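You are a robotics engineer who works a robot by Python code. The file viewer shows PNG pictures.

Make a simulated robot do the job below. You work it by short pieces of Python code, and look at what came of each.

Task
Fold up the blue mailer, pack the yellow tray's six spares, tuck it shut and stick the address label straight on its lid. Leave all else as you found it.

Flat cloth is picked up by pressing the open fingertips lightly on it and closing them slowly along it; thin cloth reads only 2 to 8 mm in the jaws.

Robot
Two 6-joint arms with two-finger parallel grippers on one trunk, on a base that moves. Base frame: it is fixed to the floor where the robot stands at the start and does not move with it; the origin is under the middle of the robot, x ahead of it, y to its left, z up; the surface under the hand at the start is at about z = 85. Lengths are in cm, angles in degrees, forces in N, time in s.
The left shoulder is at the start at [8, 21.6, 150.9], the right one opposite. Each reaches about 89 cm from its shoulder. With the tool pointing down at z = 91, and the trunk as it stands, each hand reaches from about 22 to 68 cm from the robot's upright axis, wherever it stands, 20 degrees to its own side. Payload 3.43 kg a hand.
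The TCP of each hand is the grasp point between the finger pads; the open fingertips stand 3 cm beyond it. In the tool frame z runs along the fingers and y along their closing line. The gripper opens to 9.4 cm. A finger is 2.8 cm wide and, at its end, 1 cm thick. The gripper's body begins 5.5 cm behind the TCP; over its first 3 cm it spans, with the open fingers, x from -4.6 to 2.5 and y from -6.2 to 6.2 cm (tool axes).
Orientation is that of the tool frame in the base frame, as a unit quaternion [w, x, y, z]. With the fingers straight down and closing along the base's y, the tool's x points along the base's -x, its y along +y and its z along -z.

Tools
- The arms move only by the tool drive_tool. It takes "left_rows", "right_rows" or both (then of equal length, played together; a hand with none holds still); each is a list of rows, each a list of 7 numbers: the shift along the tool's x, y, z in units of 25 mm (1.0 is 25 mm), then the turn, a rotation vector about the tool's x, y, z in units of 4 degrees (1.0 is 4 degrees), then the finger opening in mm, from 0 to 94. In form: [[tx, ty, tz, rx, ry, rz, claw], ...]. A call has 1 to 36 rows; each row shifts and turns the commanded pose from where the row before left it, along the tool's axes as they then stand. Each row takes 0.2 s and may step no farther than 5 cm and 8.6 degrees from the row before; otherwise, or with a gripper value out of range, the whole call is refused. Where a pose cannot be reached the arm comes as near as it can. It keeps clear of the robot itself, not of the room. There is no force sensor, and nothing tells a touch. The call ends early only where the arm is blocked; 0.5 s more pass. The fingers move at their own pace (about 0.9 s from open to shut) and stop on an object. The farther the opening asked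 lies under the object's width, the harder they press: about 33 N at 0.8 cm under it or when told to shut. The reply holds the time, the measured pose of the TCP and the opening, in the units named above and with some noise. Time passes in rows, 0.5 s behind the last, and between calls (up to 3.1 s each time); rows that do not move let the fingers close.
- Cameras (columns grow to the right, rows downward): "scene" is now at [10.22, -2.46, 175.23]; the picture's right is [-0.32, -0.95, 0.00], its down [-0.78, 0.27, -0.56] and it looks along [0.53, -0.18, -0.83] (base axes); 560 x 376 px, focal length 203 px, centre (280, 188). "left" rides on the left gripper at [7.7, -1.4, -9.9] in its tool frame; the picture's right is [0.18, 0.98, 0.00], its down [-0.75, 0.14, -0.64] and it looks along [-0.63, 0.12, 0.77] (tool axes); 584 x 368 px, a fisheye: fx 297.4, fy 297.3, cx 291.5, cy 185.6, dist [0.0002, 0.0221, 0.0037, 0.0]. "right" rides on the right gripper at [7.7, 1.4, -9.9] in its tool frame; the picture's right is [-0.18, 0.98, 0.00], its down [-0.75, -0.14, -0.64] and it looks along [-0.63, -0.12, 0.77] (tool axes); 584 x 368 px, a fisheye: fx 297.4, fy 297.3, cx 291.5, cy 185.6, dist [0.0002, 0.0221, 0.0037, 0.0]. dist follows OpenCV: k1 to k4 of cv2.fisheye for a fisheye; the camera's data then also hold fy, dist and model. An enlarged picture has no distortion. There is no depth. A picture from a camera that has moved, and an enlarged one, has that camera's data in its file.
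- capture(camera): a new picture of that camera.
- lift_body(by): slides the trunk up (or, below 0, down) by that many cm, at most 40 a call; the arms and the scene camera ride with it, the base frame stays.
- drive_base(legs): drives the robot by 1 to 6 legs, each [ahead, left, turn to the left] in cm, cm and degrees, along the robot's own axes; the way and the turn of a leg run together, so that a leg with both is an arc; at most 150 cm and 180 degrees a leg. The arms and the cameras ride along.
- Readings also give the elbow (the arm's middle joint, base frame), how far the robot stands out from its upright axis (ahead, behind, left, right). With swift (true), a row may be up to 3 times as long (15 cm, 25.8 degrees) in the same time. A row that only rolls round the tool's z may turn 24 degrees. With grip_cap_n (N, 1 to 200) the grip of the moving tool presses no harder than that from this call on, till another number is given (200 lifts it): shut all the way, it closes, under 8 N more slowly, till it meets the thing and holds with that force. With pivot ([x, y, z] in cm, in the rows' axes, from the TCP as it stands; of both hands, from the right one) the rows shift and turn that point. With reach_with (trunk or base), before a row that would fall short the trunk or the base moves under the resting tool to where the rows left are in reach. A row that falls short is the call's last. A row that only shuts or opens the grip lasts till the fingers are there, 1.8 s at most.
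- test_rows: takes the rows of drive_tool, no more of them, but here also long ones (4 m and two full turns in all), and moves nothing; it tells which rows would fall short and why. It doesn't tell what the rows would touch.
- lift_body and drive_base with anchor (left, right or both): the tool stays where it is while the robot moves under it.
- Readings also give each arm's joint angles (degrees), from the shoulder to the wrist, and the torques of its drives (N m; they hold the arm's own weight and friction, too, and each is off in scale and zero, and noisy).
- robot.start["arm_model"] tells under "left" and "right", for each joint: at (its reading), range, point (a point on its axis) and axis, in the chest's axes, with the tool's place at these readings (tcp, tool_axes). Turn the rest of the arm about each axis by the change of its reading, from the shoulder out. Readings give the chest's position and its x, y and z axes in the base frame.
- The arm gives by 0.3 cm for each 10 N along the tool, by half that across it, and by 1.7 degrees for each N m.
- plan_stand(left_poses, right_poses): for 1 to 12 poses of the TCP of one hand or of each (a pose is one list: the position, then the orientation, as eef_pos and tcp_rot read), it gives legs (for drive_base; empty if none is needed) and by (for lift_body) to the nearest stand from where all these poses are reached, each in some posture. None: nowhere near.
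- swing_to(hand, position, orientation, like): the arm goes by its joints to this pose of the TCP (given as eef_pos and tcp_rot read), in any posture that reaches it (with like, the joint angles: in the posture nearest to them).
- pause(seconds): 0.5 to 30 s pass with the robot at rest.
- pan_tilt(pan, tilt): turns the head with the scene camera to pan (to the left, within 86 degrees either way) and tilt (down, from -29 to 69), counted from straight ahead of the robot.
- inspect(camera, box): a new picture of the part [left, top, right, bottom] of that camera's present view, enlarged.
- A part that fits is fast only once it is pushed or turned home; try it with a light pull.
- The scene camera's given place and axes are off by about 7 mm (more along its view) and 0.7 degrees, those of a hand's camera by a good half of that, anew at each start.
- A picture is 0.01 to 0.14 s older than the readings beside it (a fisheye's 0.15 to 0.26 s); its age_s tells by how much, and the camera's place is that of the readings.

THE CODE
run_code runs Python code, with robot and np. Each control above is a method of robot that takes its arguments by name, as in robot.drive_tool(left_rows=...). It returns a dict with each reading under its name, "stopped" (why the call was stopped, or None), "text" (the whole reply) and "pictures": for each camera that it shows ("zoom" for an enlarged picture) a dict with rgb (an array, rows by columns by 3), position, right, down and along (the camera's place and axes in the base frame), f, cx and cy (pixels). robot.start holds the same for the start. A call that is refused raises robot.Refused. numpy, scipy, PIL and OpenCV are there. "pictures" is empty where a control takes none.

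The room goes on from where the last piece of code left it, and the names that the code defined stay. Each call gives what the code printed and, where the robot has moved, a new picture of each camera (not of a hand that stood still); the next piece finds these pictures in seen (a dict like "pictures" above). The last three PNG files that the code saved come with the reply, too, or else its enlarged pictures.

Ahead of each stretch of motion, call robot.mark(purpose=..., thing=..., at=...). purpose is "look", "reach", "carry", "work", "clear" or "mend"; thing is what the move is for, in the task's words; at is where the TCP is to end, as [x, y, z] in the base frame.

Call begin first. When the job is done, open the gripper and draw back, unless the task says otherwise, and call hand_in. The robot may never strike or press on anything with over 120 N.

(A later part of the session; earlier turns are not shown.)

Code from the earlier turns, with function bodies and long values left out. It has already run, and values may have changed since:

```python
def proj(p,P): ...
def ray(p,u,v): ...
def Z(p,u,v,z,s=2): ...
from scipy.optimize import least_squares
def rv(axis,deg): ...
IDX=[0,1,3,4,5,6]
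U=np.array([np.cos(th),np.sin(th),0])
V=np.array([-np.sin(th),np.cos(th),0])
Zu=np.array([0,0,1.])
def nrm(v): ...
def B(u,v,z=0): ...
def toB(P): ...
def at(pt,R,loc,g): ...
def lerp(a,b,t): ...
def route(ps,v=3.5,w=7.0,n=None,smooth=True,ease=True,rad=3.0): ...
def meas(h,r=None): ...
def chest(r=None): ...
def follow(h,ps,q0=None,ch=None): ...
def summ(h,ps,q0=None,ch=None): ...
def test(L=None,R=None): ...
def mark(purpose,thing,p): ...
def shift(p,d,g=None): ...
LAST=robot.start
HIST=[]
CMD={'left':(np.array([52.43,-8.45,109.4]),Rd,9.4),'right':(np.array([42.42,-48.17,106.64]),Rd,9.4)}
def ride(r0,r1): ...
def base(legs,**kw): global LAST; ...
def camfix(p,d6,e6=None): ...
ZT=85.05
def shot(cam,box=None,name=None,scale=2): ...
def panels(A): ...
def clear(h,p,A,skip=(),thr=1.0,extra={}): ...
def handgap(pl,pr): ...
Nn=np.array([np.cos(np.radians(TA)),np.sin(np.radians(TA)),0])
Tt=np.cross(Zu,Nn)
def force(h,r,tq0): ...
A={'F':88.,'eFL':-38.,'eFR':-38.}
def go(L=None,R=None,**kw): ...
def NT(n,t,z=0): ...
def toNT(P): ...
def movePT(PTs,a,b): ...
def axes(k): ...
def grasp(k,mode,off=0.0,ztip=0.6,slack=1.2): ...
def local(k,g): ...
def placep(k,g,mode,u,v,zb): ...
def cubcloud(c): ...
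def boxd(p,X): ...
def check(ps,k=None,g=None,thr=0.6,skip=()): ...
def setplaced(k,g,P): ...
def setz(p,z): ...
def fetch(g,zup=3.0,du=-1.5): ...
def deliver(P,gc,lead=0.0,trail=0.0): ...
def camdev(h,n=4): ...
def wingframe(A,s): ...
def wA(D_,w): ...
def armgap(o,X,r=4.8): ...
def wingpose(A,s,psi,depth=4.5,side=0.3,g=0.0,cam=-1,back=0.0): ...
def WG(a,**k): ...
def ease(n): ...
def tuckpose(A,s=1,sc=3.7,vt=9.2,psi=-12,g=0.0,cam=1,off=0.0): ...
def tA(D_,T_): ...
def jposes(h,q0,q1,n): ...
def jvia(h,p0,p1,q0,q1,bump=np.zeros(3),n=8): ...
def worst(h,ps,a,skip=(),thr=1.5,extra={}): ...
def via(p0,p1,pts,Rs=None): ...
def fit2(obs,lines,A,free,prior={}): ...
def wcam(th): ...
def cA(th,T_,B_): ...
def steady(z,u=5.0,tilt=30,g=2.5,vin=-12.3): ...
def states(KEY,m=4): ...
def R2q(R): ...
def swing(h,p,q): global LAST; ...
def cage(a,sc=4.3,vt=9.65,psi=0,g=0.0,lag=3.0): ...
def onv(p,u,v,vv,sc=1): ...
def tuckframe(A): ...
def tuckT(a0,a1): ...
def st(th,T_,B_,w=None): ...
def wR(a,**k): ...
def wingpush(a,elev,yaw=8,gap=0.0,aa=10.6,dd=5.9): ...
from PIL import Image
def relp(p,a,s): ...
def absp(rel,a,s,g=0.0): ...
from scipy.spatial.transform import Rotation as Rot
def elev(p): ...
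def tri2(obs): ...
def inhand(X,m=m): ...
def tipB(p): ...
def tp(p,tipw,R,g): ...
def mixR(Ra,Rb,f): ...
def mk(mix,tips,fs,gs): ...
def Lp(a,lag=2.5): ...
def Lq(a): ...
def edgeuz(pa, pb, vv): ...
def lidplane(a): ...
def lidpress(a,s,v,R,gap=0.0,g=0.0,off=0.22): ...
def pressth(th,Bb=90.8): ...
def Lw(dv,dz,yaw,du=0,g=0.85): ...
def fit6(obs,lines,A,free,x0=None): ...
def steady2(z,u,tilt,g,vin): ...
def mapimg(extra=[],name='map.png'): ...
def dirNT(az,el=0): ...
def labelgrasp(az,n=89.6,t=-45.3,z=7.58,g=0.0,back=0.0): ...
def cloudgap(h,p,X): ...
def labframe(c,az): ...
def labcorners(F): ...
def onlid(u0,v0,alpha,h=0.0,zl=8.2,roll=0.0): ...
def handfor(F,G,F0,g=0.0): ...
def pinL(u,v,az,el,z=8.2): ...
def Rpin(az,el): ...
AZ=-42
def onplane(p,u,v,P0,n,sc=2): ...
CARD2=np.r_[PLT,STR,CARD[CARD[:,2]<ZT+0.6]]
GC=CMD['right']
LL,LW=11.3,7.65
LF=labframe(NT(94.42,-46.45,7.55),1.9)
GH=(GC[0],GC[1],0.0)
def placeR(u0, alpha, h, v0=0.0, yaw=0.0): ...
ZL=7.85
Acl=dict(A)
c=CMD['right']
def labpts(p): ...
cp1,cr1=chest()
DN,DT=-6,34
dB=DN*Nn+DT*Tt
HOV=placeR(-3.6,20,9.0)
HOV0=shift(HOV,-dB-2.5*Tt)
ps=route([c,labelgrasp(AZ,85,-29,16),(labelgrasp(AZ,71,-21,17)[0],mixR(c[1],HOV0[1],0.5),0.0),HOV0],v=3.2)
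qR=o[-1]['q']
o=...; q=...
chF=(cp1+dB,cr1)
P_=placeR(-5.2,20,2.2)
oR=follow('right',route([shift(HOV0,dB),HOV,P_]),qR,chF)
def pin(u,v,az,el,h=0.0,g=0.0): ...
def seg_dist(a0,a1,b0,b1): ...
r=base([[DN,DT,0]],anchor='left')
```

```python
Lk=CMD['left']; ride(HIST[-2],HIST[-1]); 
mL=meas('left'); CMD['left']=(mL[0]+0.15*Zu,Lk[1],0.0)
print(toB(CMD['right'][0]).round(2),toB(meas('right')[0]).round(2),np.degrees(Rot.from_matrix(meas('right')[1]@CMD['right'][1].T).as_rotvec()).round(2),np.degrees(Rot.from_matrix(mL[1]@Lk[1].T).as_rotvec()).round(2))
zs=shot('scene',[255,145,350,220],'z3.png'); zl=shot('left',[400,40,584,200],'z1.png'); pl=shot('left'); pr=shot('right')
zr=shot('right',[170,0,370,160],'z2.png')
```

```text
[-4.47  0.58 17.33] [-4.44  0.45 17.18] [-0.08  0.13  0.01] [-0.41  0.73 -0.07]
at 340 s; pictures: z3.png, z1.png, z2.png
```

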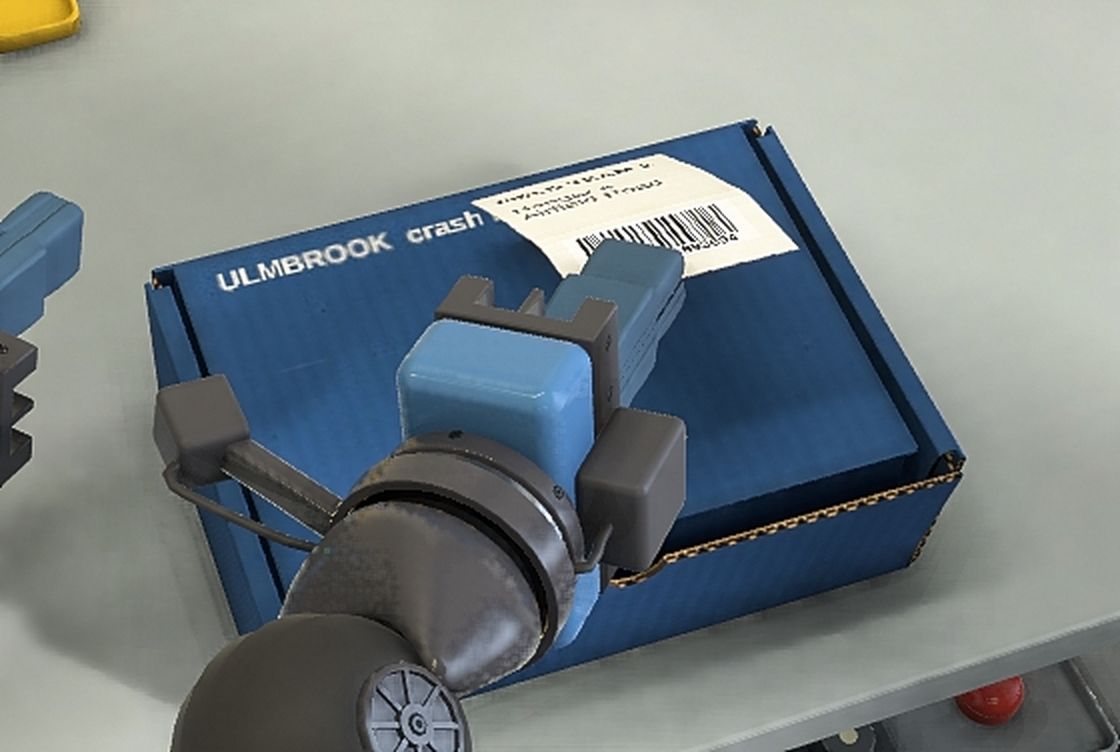

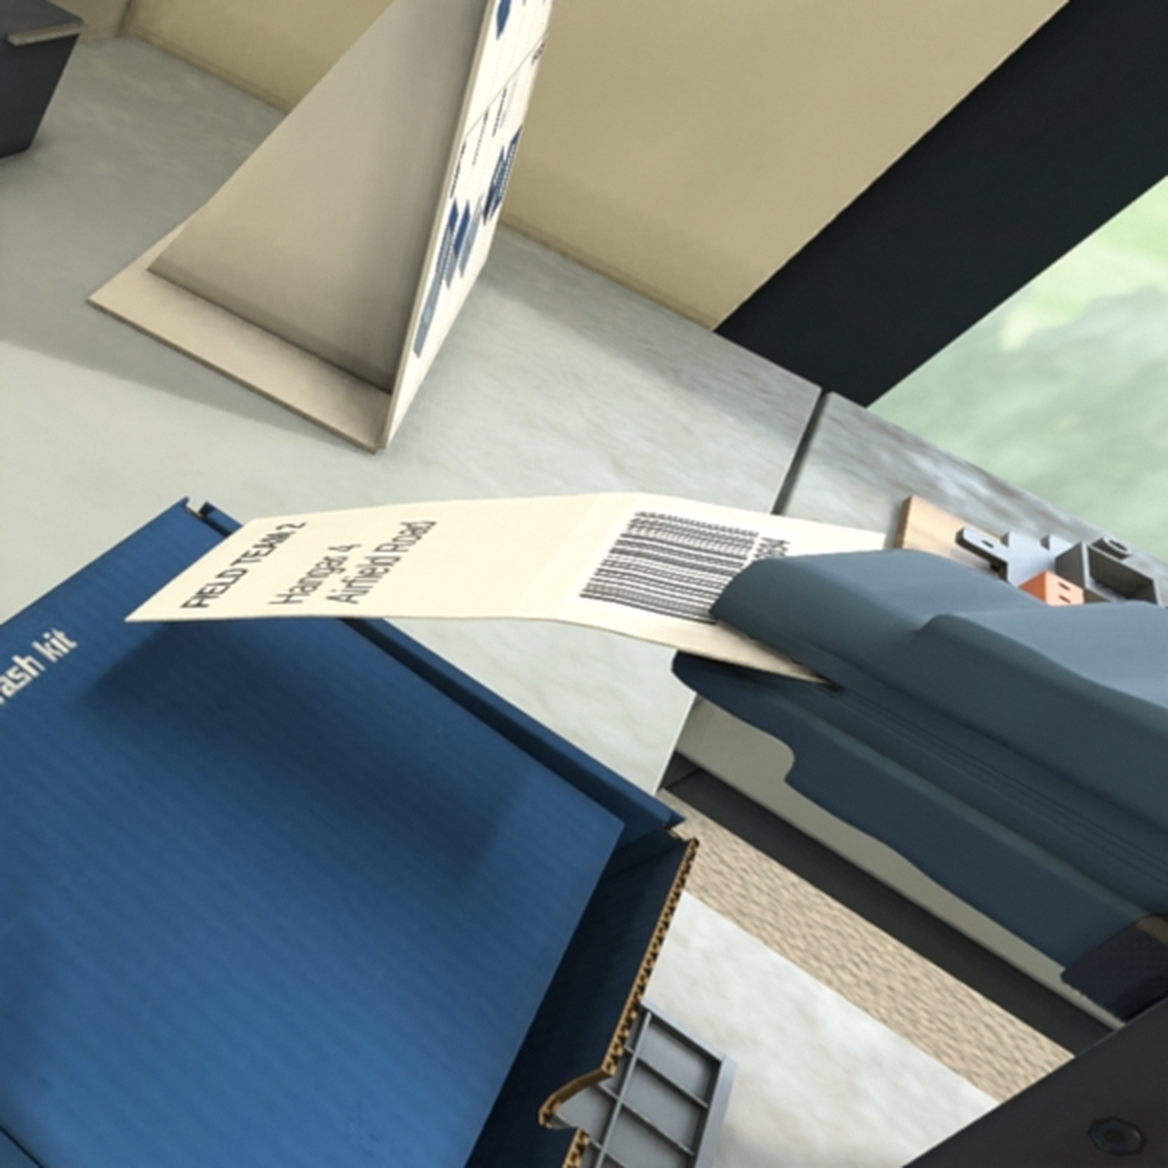

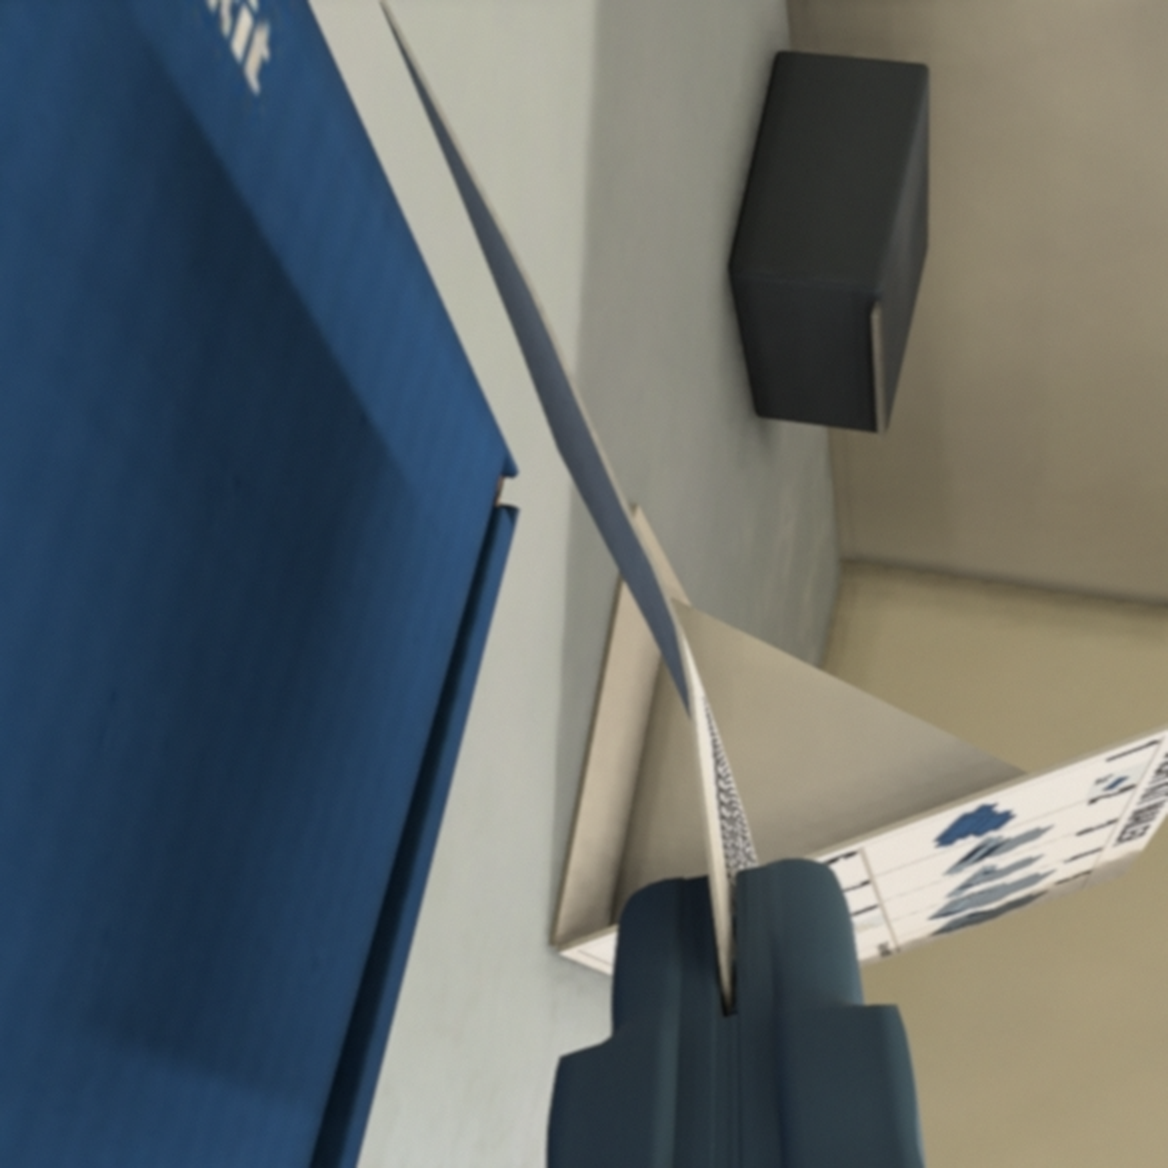

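```python
obs=[(zs,2,[('oL',2,147,285),('B',2,152,272),('B',1,757,122),('oR',2,771,127),('D',1,917,451),('F',1,960,475),('F',0,910,566),('oR',1,965,457),('F',3,622,583)]),
     (zl,2,[('B',1,187,498),('oR',2,208,502),('D',1,622,824),('oR',1,683,821),('F',1,694,841),('F',3,543,1118)]),
     (zr,2,[('B',1,516,473),('oR',2,517,510)])]
lines=[(0,'F',0,6,470,693),(0,'D',1,2,680,515),(1,'D',1,2,468,1160),(1,'D',0,3,3,622),(2,'D',0,3,312,3),(2,'D',0,1,312,1160),(0,'oL',0,3,238,635)]
s=fit2(obs,lines,A,['B','D','F'],{}); print(180-A['B']-A['D'],s.fun.round(1))
E=[s.x[7+6*j:13+6*j] for j in range(3)]; pics=[camfix(p,e) for p,e in zip((zs,zl,zr),E)]; dz=s.x[3]
def lshape(x):
    # x: near-edge centre (box frame), yaw, roll, three slopes (down), length, width
    Rz=rv(Zu,x[3]); Rr=rv(np.array([1.,0,0]),x[4]); P=[np.zeros(3)]
    for a_ in x[5:8]: P.append(P[-1]+x[8]/3*np.array([np.cos(np.radians(a_)),0,-np.sin(np.radians(a_))]))
    P=np.array(P); out={}
    for nm,sg in (('L',1),('R',-1)):
        Y=(P+sg*x[9]/2*np.array([0,1,0]))@(Rz@Rr).T+x[:3]; out[nm]=np.array([B(*y) for y in Y])
    return out
LO=[(0,'L',3,471,199),(0,'R',3,661,154),(0,'R',0,798,249),(1,'L',3,126,620),(1,'R',3,249,520),(1,'L',0,838,688),(2,'R',3,560,452),(2,'L',0,729,1013)]
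LN=[(0,('R',0),('L',0),686,277),(0,('R',0),('R',1),765,210),(0,('L',0),('L',1),562,275),(0,('L',2),('L',3),490,212),(1,('L',1),('L',2),480,617),(1,('L',2),('L',3),250,618),(1,('R',0),('R',1),800,519),(1,('R',1),('R',2),540,495),(1,('L',0),('L',1),675,648),(2,('L',2),('L',3),385,3),(2,('L',1),('L',2),590,420),(2,('L',0),('L',1),700,800)]
def lres(x):
    S=lshape(x); o=[]
    for j,k,i,u,v in LO: o+=list((proj(pics[j],S[k][i][None])[0]*2-[u,v])/3)
    for j,a_,b_,u,v in LN:
        q=pics[j]; nn=nrm(np.cross(S[a_[0]][a_[1]]-q['position'],S[b_[0]][b_[1]]-q['position'])); o.append(float(nn@nrm(ray(q,u/2,v/2)))*q['f']*2/3)
    return np.array(o+[(x[8]-11.3)/0.2,(x[9]-7.6)/0.15])
sl=least_squares(lres,np.r_[-3.6,-2.5,16.8,0,0,20,38,42,11.3,7.6],loss='soft_l1'); print(sl.x.round(2),np.sqrt(np.diag(np.linalg.pinv(sl.jac.T@sl.jac))).round(2)); print(sl.fun.round(1))
c=CMD['right']; Rr=c[1]@GH[1].T; ne=c[0]+Rr@(LF[0]-LF[1][:,0]*LL/2-GH[0]); Ml=np.c_[U,V,Zu].T@Rr@LF[1]
print('expected near edge',toB(ne).round(2),'yaw %.2f roll %.2f pitch %.2f'%(np.degrees(np.arctan2(-Ml[0,1],Ml[1,1])),np.degrees(np.arcsin(Ml[2,1])),np.degrees(np.arcsin(-Ml[2,0]))))
print(np.array(panels(A)['D']).round(2),dz)
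```

```text
pose [ 52.46  -0.6  -11.86] moved [ 0.2   0.19 -0.28  0.07] +- [0.14 0.18 0.28] {'B': (84.9, 0.4), 'D': (96.4, 0.5), 'F': (85.5, 0.6)} maxres 2.9
-1.2724149572906214 [ 0.7 -0.8 -0.5 -0.8 -0.7 -1.3 -1.5  0.   0.6 -0.5  0.4  0.2 -2.4  0.8 -1.2  0.5  2.9  0.1  1.1  0.2  0.1  0.2 -0.6  0.4  1.1  0.9 -1.3 -0.1 -0.9 -0.7  0.1
  0.7  0.1  0.7  0.2 -0.5  0.3 -0.3 -0.1 -0.5 -0.3 -0.4  0.4  0.  -0.1  0.1 -0.3  1.4  0.1  0.4 -0.1 -0.   0.3  0.1 -0.3  0.4  0.4  0.8 -0.7  0.   0.  -0.
 -1. ]
[-3.51 -2.96 16.73 -0.31 -0.22 19.88 36.16 38.4  11.34  7.6 ] [0.04 0.07 0.04 0.39 0.41 1.   1.49 1.11 0.09 0.07]
[ 0.3  0.7  0.2 -0.1  0.1 -1.  -0.4 -0.1  1.9 -0.1  0.3 -0.2 -0.4 -0.3 -0.7 -0.  -0.6  0.1 -0.1 -0.   0.1 -0.3  0.2  0.7  0.1 -0.2 -0.  -0.3  0.2  0. ]
expected near edge [-3.53 -3.04 16.96] yaw 0.28 roll 0.00 pitch 20.00
[[  8.98 -11.76   7.78]
 [ -7.21 -11.76   7.42]
 [ -7.21  11.76   7.42]
 [  8.98  11.76   7.78]] 0.06843135368559165
at 340 s; pictures: none, as the robot has not moved
```

```python
from scipy.optimize import fsolve
ZL=7.85
def zlid(u): return 7.95-(8.98-u)*np.tan(np.radians(1.27))
def landing(zn,a1=20.0,l=3.78,uf=6.05):
    drop=zn-zlid(uf)-0.02; r=np.radians
    if drop>=l*(np.sin(r(a1))+np.sin(r(36.2))+np.sin(r(38.6))): a2,a3=36.2,38.6
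    else:
        def f(x):
            a2,a3,R=x; c2,c3=np.cos(r(a2)),np.cos(r(a3))
            return [0.1*(a3-a2)-(0.5-R)*c3,0.1*(a2-a1)-(1.5*c2+0.5*c3-R*(c2+c3)),l*(np.sin(r(a1))+np.sin(r(a2))+np.sin(r(a3)))-drop]
        a2,a3,_=fsolve(f,[25,15,0.5])
    return uf-l*(np.cos(r(a1))+np.cos(r(a2))+np.cos(r(a3))),round(a2,1),round(a3,1)
def land(zn): return placeR(landing(zn)[0],20,zn+0.2-ZL,v0=-0.05,yaw=0.0)
for zn in (14.5,13.7,13,12,11,10.3,9.75): print(zn,np.round(landing(zn),2),clear('right',land(zn),A,thr=1.5))
cR=CMD['right']; cL=CMD['left']
psR=route([cR,shift(land(14.6),0.8*Zu-0.4*V),land(14.6)],v=1.5)
def pin(u,v,az,el,h=0.0,g=0.0): return at(B(u,v,zlid(u)+h),Rpin(az,el),(-1.4,0,3),g)
for az,el in [(-92,40),(-100,40),(-100,45)]:
    PP=pin(4.6,1.5,az,el,h=6.5)
    mid=(lerp(cL,PP,0.5)[0]+2.5*Zu+2.5*U,mixR(cL[1],PP[1],0.55),0.0)
    psL=route([cL,mid,PP],v=3.0,w=7); oL=follow('left',psL+[pin(4.15,0,az,el)]); oR=follow('right',psR+[land(9.75)])
    print(az,el,len(psL),len(psR),oL[-1]['q'].round(),'m %.0f'%min(x['m'] for x in oL),'hands',round(min(handgap(p,q) for p in psL for q in (cR,psR[-1])),1),round(handgap(pin(4.15,0,az,el),land(9.75)),1),
      'fore',round(min(seg_dist(x['elbow'],x['wrist'],y['wrist'],y['wrist']+1e-3) for x in oL for y in (oR[-2],oR[-1]))-9.5,1),worst('left',psL,A,thr=4))
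```

```text
14.5 [-3.51 36.2  38.6 ] []
13.7 [-3.57 34.9  38.2 ] []
13 [-4.04 29.9  30.5 ] []
12 [-4.52 23.3  20.3 ] ['F/rail 1.01']
11 [-4.83 17.   10.6 ] ['F/rail 0.84']
10.3 [-4.96 12.7   4.1 ] ['F/rail 0.72', 'D/f- 1.42']
9.75 [-5.01  9.4  -1.  ] ['F/rail 0.58', 'D/f- 0.88']
-92 40 9 5 [ -33.   32.    0.   79. -138.   82.  -54.] m 17 hands 1.1 4.7 fore 2.3 {}
-100 40 10 5 [ -32.   36.    0.   73. -135.   86.  -62.] m 17 hands 1.2 5.7 fore 2.9 {}
-100 45 10 5 [ -33.   38.    0.   72. -139.   89.  -60.] m 17 hands 1.2 5.6 fore 2.0 {}
at 340 s; pictures: none, as the robot has not moved
```

```python
AZL,ELL=-102,40
PP=pin(4.8,1.5,AZL,ELL,h=6.5)
mid=(lerp(cL,PP,0.45)[0]+2.5*Zu+4.0*U,mixR(cL[1],PP[1],0.55),0.0)
psL=route([cL,mid,PP],v=3.0,w=7)
psR2=[cR]*(len(psL)-len(psR))+psR
print([round(handgap(a_,b_),1) for a_,b_ in zip(psL,psR2)])
oL=follow('left',psL); oR=follow('right',psR2)
print([round(seg_dist(x['elbow'],x['wrist'],y['wrist'],p[0])-9.5,1) for x,y,p in zip(oL,oR,psR2)])
test(L=psL,R=psR2)
test(L=psL+[psL[-1]]*3+route([PP,pin(4.15,0,AZL,ELL)]),R=psR2+[land(13),land(11),land(9.75)]+[land(9.75)]*len(route([PP,pin(4.15,0,AZL,ELL)])))
```

```text
[4.1, 3.9, 3.8, 4.0, 4.3, 4.3, 4.2, 4.7, 5.6, 5.1]
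[np.float64(11.5), np.float64(11.8), np.float64(12.0), np.float64(11.8), np.float64(11.5), np.float64(10.4), np.float64(8.5), np.float64(6.4), np.float64(4.7), np.float64(4.1)]
every row is in reach
every row is in reach
at 340 s; pictures: scene
```

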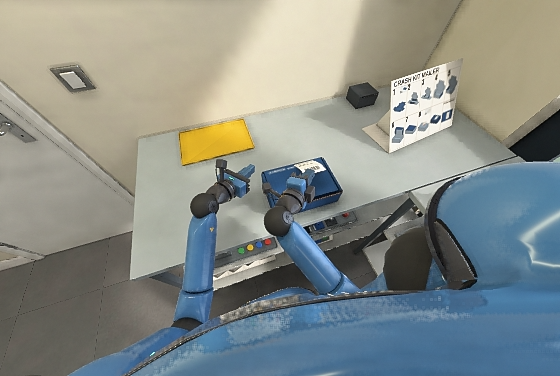

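```python
mark('carry','address label',land(9.75)[0])
r=go(L=psL,R=psR2)
zs=shot('scene',[255,145,350,220],'z3.png'); pl=shot('left'); pr=shot('right')
zr=shot('right',[170,0,370,160],'z2.png')
Image.fromarray(pl['rgb']).resize((1168,736),Image.LANCZOS).save('l.png')
```

```text
left B [ 5.14  2.9  17.33] dev [ 0.07  0.02 -0.03] rot 1.1 open 0.01 tq [-1.96 19.94  7.59  0.77 -0.55  0.18]
right B [-4.71  3.24 15.04] dev [-0.12 -0.09 -0.13] rot 0.3 open 0.04 tq [ 0.26  4.33  8.03 -1.03 -0.52 -0.01]
at 342 s; pictures: scene, right, left, z3.png, z2.png, l.png
```

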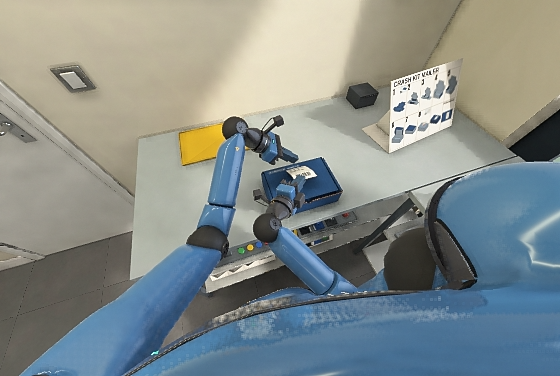

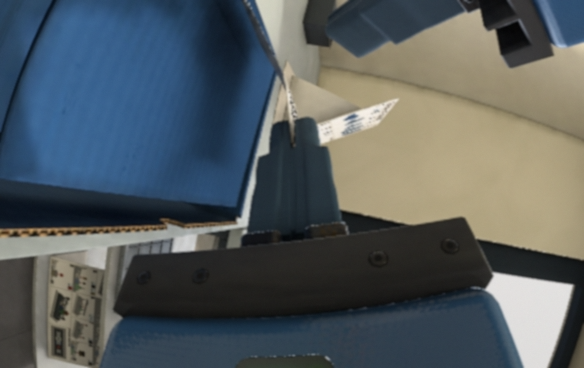

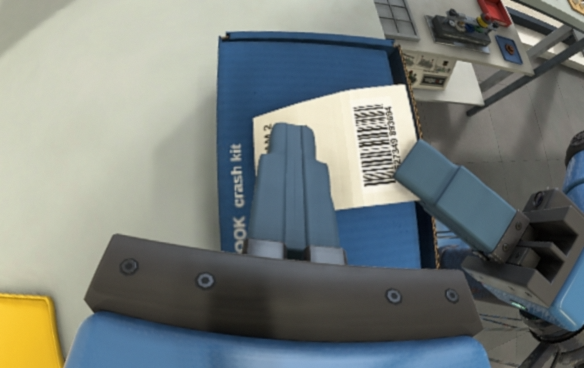

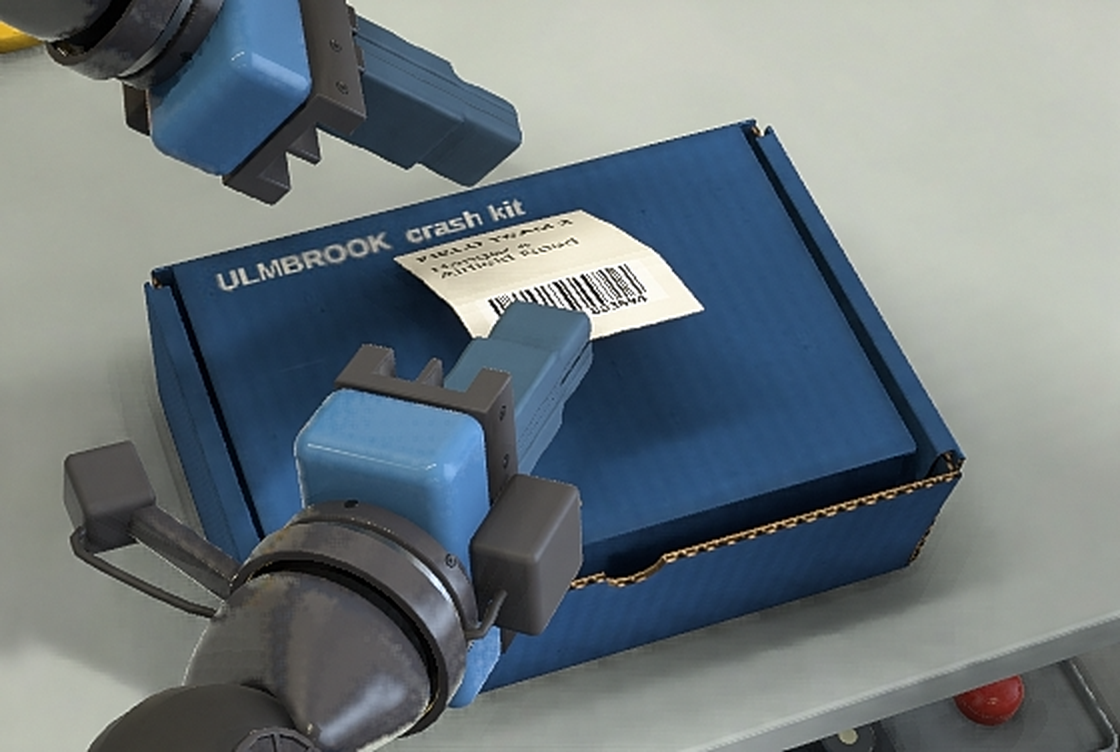

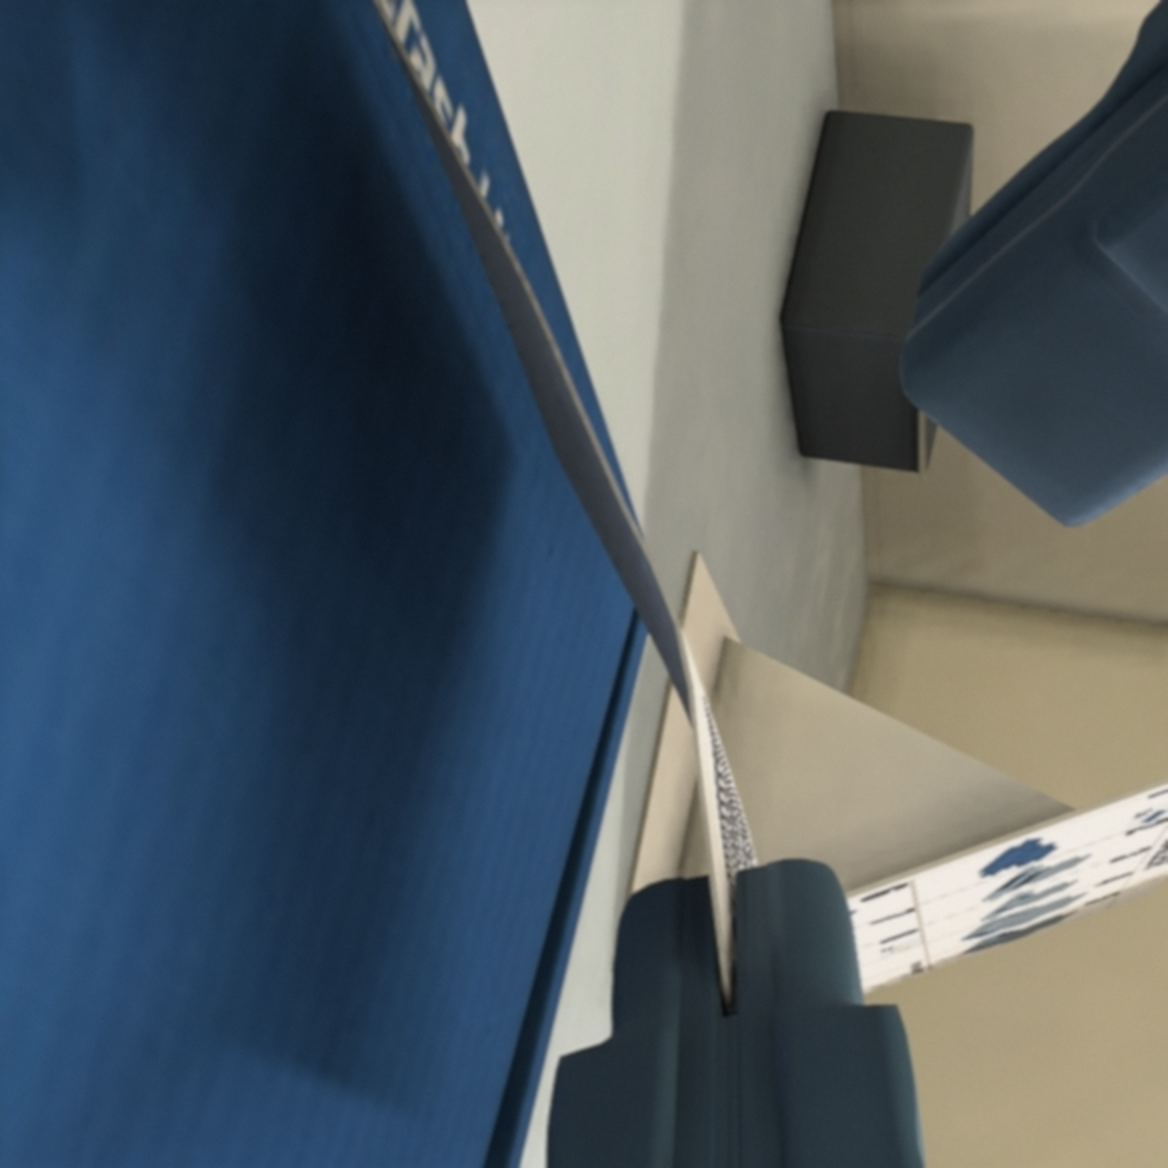

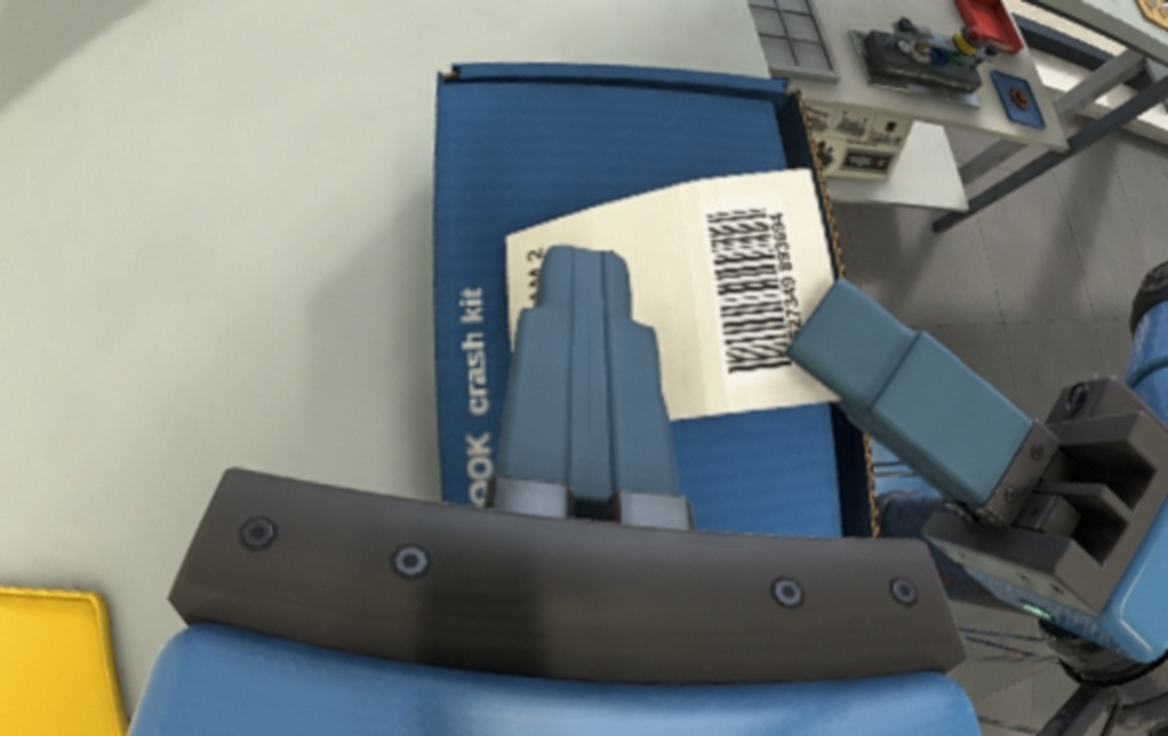

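```python
q=camfix(zs,E[0])
def dirdeg(a,b): d=toB(a)-toB(b); return round(float(np.degrees(np.arctan2(-d[0],d[1]))),2)
fl_,fr_=Z(q,394,257,ZT+8.7,2),Z(q,582,210,ZT+8.7,2); print(toB(fl_).round(2),toB(fr_).round(2),'far edge',dirdeg(fl_,fr_))
print('near edge',dirdeg(Z(q,594,338,ZT+14.6,2),Z(q,705,310,ZT+14.6,2)),'hinge',dirdeg(Z(q,175,265,ZT+7.95,2),Z(q,745,123,ZT+7.95,2)),'lid front',dirdeg(Z(q,585,540,ZT+7.6,2),Z(q,917,451,ZT+7.6,2)))
print('left cam: near edge',dirdeg(Z(pl,837,400,ZT+14.6,2),Z(pl,810,168,ZT+14.6,2)),'lid front',dirdeg(Z(pl,842,530,ZT+7.6,2),Z(pl,774,103,ZT+7.6,2)),'hinge',dirdeg(Z(pl,441,495,ZT+7.95,2),Z(pl,437,85,ZT+7.95,2)))
print([toB(Z(pl,*uv,2)).round(2) for uv in [(837,400,ZT+14.6),(810,168,ZT+14.6),(506,237,ZT+8.7),(774,103,ZT+7.6),(437,85,ZT+7.95)]])
```

```text
[6.07 3.74 8.7 ] [ 6.03 -3.87  8.7 ] far edge -0.32
near edge -0.9 hinge -0.1 lid front -0.99
left cam: near edge -4.21 lid front -0.14 hinge -0.07
[array([-3.04,  3.72, 14.6 ]), array([-3.6 , -3.94, 14.6 ]), array([ 6.07, -3.86,  8.7 ]), array([ -7.34, -11.81,   7.6 ]), array([  8.91, -11.81,   7.95])]
at 342 s; pictures: none, as the robot has not moved
```

```python
zs_=[14.0,13.5,12.8,12.0,11.2,10.5,10.0,9.75]
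psR=[land(z) for z in zs_]
P1=pin(4.2,0.0,AZL,ELL,h=1.6)
psL=[lerp(CMD['left'],P1,f) for f in ease(8)]
tqR=np.array(LAST['right_joint torques'])[IDX]
mark('carry','address label',psR[-1][0])
r=go(L=psL,R=psR); print(force('right',r,tqR))
zs=shot('scene',[255,145,350,220],'z3.png'); pl=shot('left'); pr=shot('right')
zr=shot('right',[190,0,390,190],'z2.png')
Image.fromarray(pl['rgb']).resize((1168,736),Image.LANCZOS).save('l.png')
```

```text
left B [ 4.37  1.49 12.49] dev [-0.1   0.12  0.05] rot 0.8 open 0.01 tq [-2.18 19.01  7.93  0.97 -0.34  0.13]
right B [-6.22  3.2  10.19] dev [-0.13 -0.14 -0.13] rot 0.2 open 0.04 tq [ 0.01  4.32  7.95 -1.12 -0.47  0.05]
[-0.76  0.37  0.35]
at 345 s; pictures: scene, right, left, z3.png, z2.png, l.png
```

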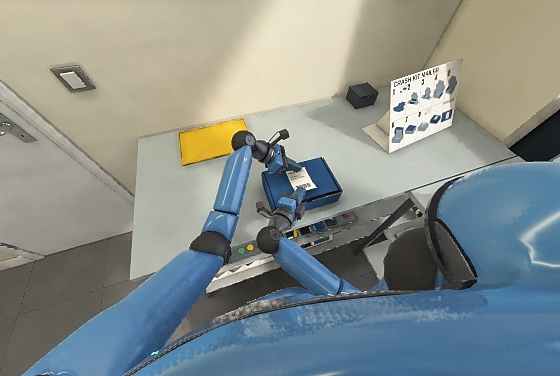

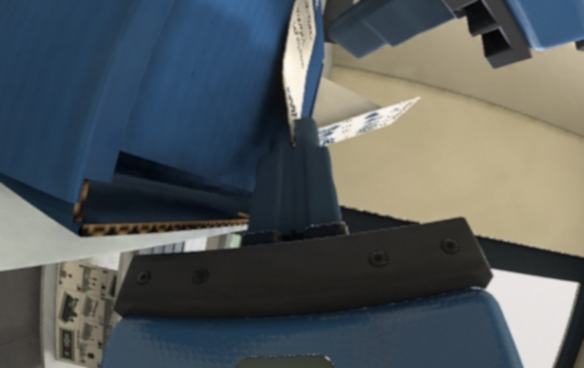

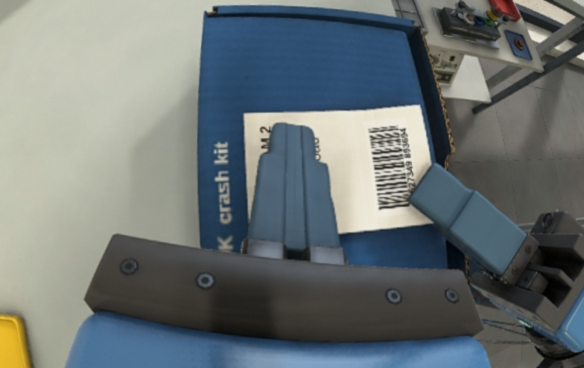

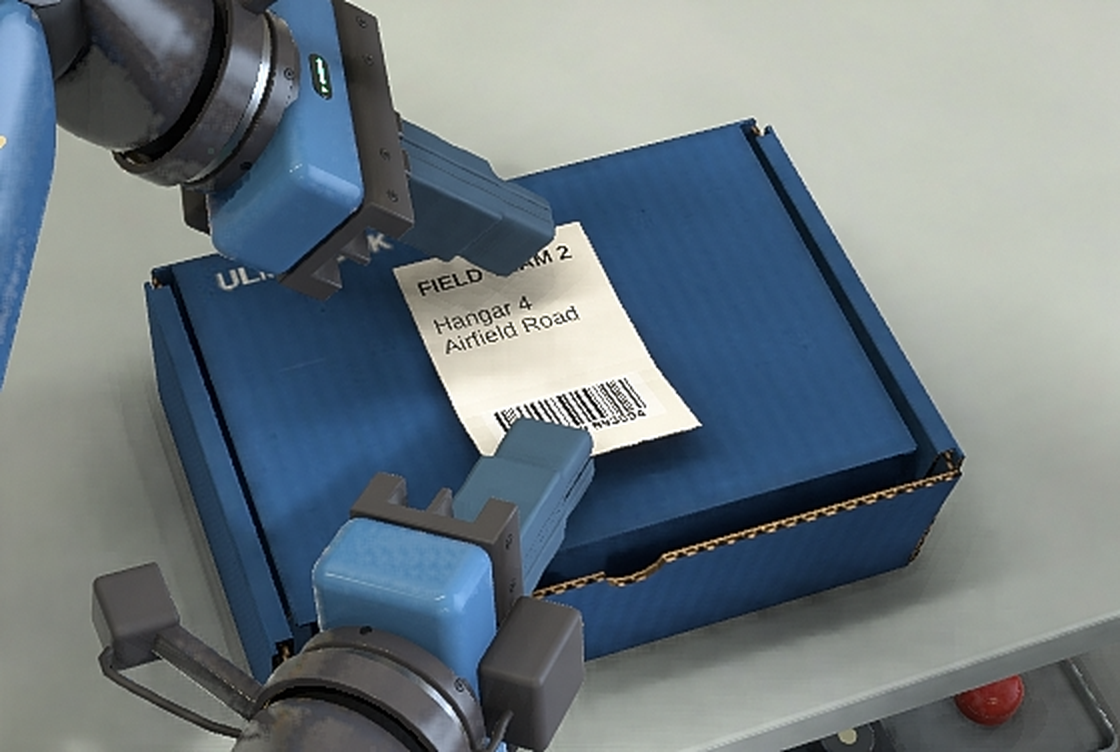

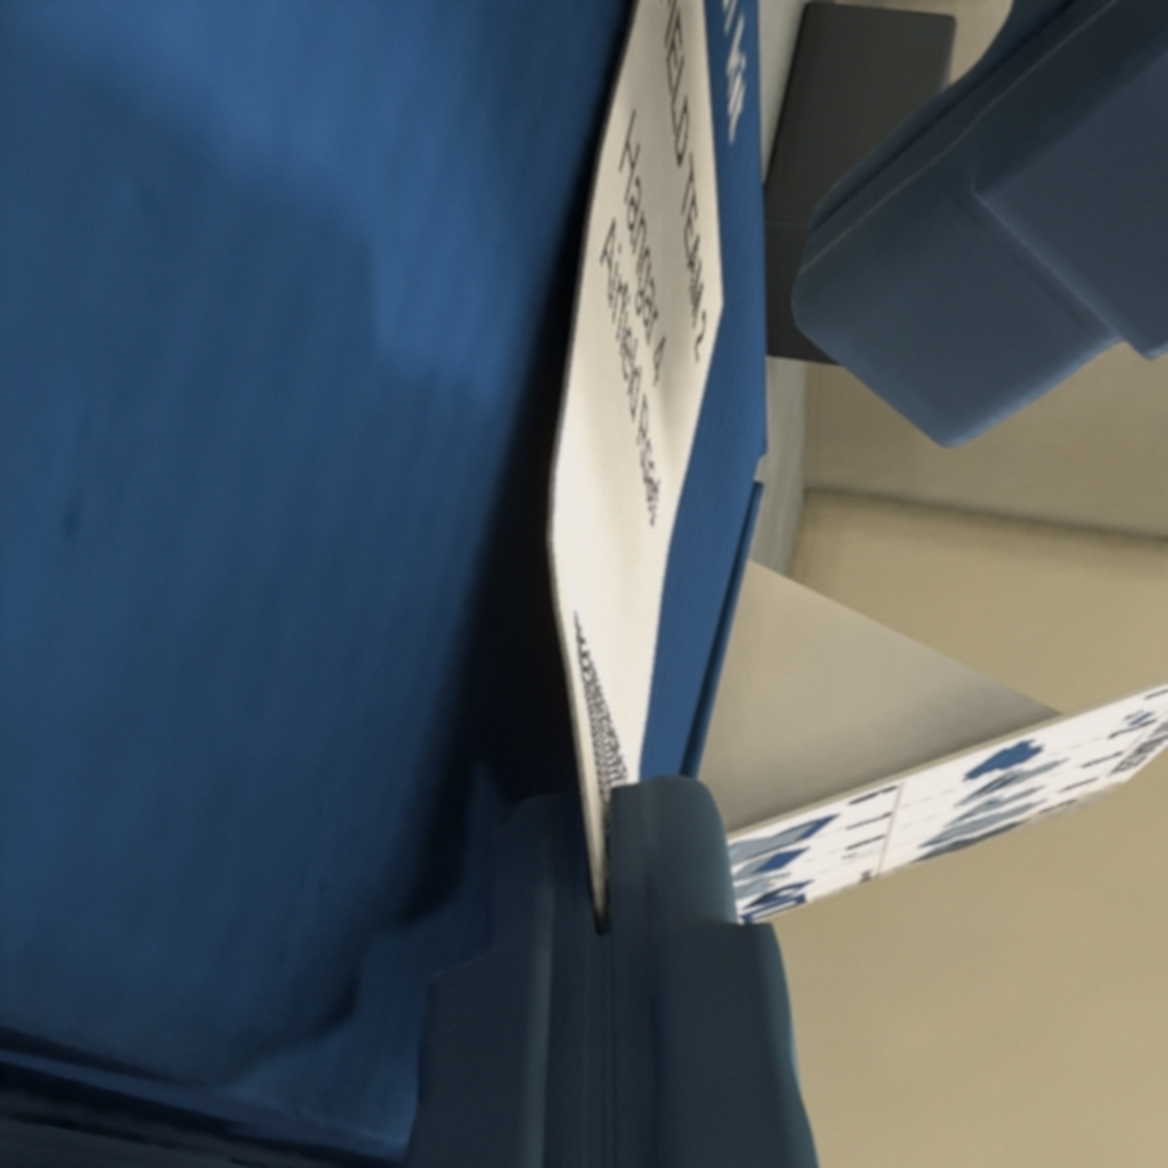

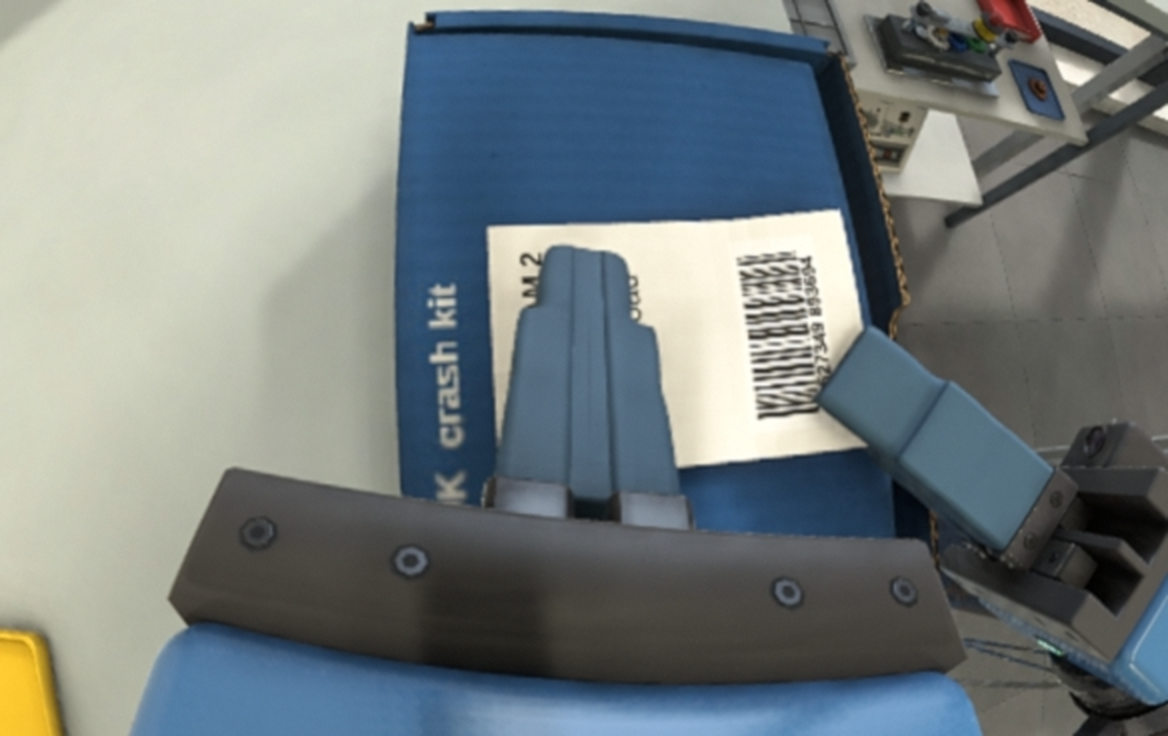

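```python
q=camfix(zs,E[0])
fl_,fr_,nr_=Z(q,393,268,ZT+7.9,2),Z(q,580,222,ZT+7.9,2),Z(q,701,426,ZT+9.8,2); print(toB(fl_).round(2),toB(fr_).round(2),toB(nr_).round(2),'far edge',dirdeg(fl_,fr_))
assert abs(dirdeg(fl_,fr_))<2
tqL=np.array(LAST['left_joint torques'])[IDX]
psL=[pin(4.2,0,AZL,ELL,h=h) for h in (0.9,0.25,-0.25,-0.6)]
mark('work','address label, pressed on the lid',psL[-1][0])
r=go(L=psL); print(force('left',r,tqL))
zs=shot('scene',[255,145,350,220],'z3.png')
zr=shot('right',[190,0,390,190],'z2.png')
```

```text
[6.16 3.7  7.9 ] [ 6.07 -3.92  7.9 ] [-5.19 -3.76  9.8 ] far edge -0.66
left B [ 4.27  1.45 10.87] dev [-0.19  0.08  0.63] rot 1.2 open 0.01 tq [-2.01 12.29  3.13 -0.86  0.33  0.14]
[  0.65  -1.08 -11.83]
at 346 s; pictures: scene, left, z3.png, z2.png
```

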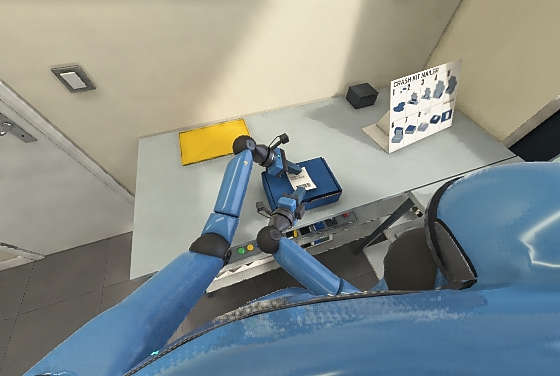

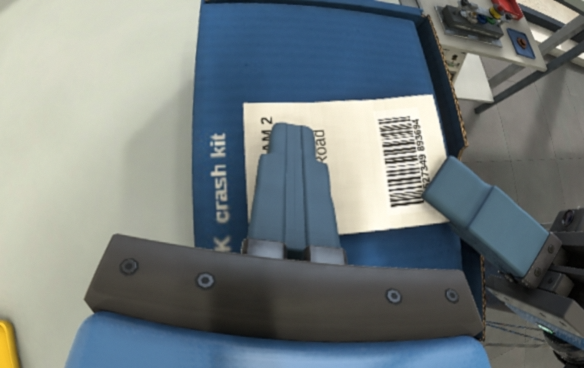

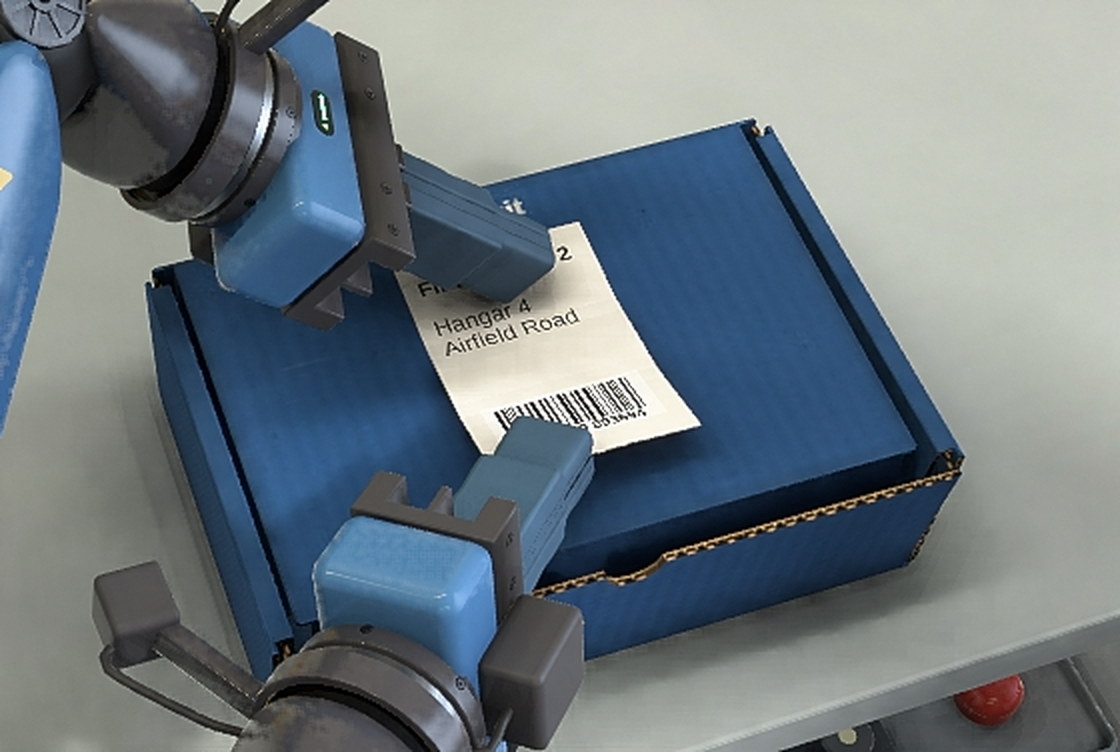

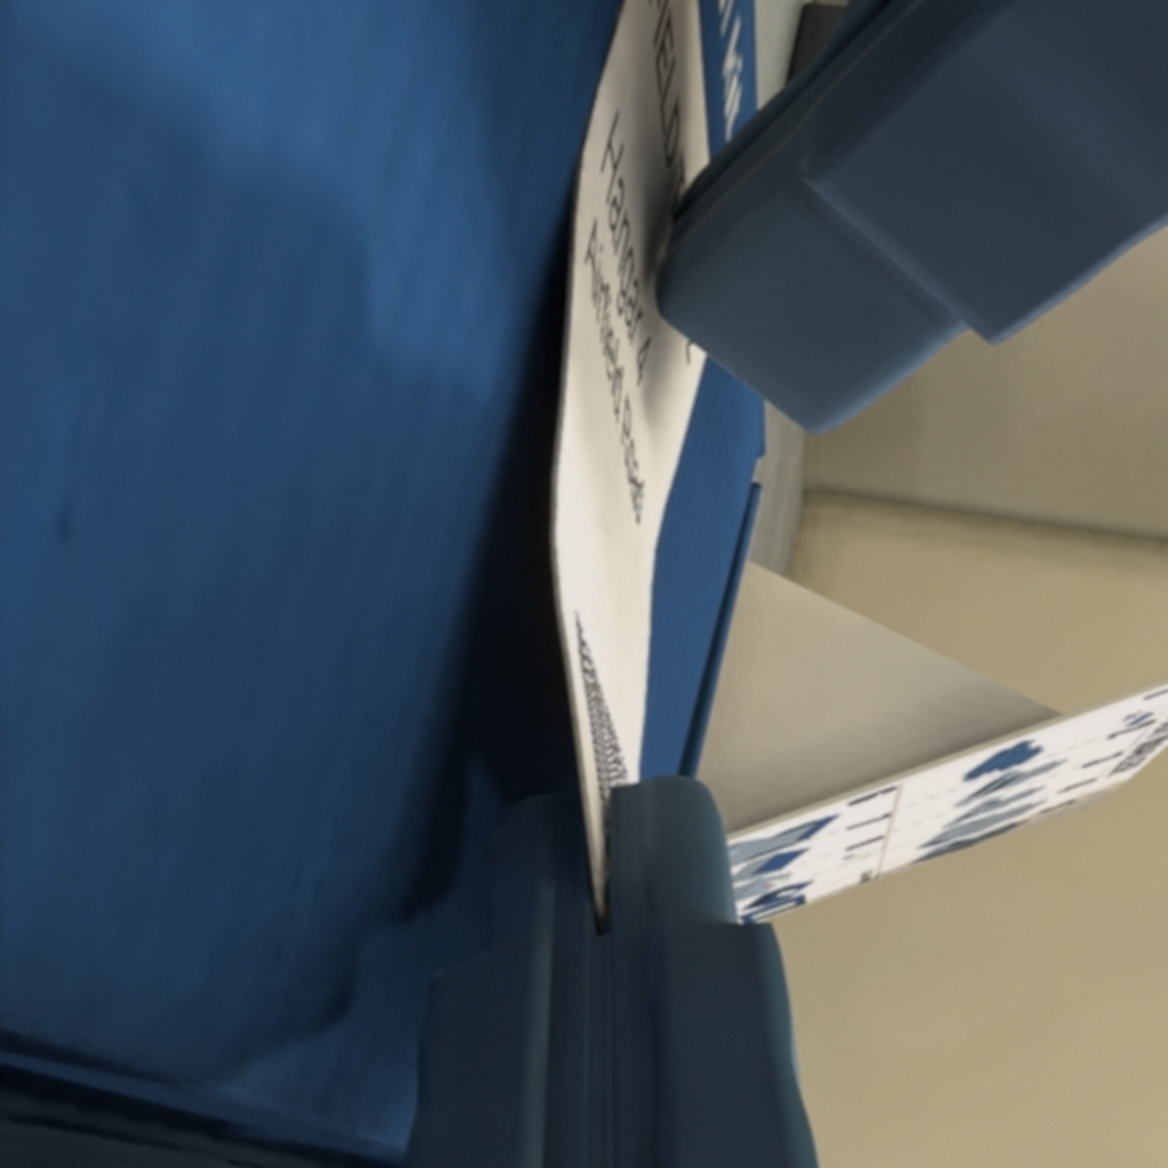

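```python
cR=CMD['right']; ax=-(rv(V,20)@U)
o1=(cR[0]+0.1*Zu,cR[1],1.1)
tR=cR[0]+3*cR[1][:,2]
REST=at(B(-8.5,-14,19),rv(Zu,18)@cR[1],(0,0,3),3.0)
psR=[o1,o1]+route([o1,shift(o1,ax*3.2),(shift(o1,ax*4.4+2.5*Zu-3*V)[0],mixR(cR[1],REST[1],0.2),1.6),REST],v=2.5)
print(len(psR),worst('right',psR,A,thr=1.5),round(min(handgap(CMD['left'],p) for p in psR),1)); summ('right',psR); test(R=psR)
```

```text
12 {'F/rail': (0.61, 0), 'D/f-': (0.43, 0), 'T/f-u': (1.06, 0), 'F/f-u': (1.45, 2)} 5.2
right 12 rows err 0.01 margin -12@11 dq 19 elbowz 94 wristz 101 minJ6 44 q@ [  26.  -32.  153.  176.   45. -101.] qend [  26.  -32.  153.  176.   45. -101.]
right hand would fall short: row 9, 10, 11, 12 (row 9: joint 3 at its end (1 is at the shoulder); short by 2.4 cm and 2.0 degrees; no clear posture reaches the last pose from here; it does with the base -7.1 cm ahead and 7.1 to the left; it does with the tool turned by [-10.0, -9.0, -7.0] degrees about the base axes; with reach_with the robot looks for a place from which the rows are in reach)
at 346 s; pictures: scene
```

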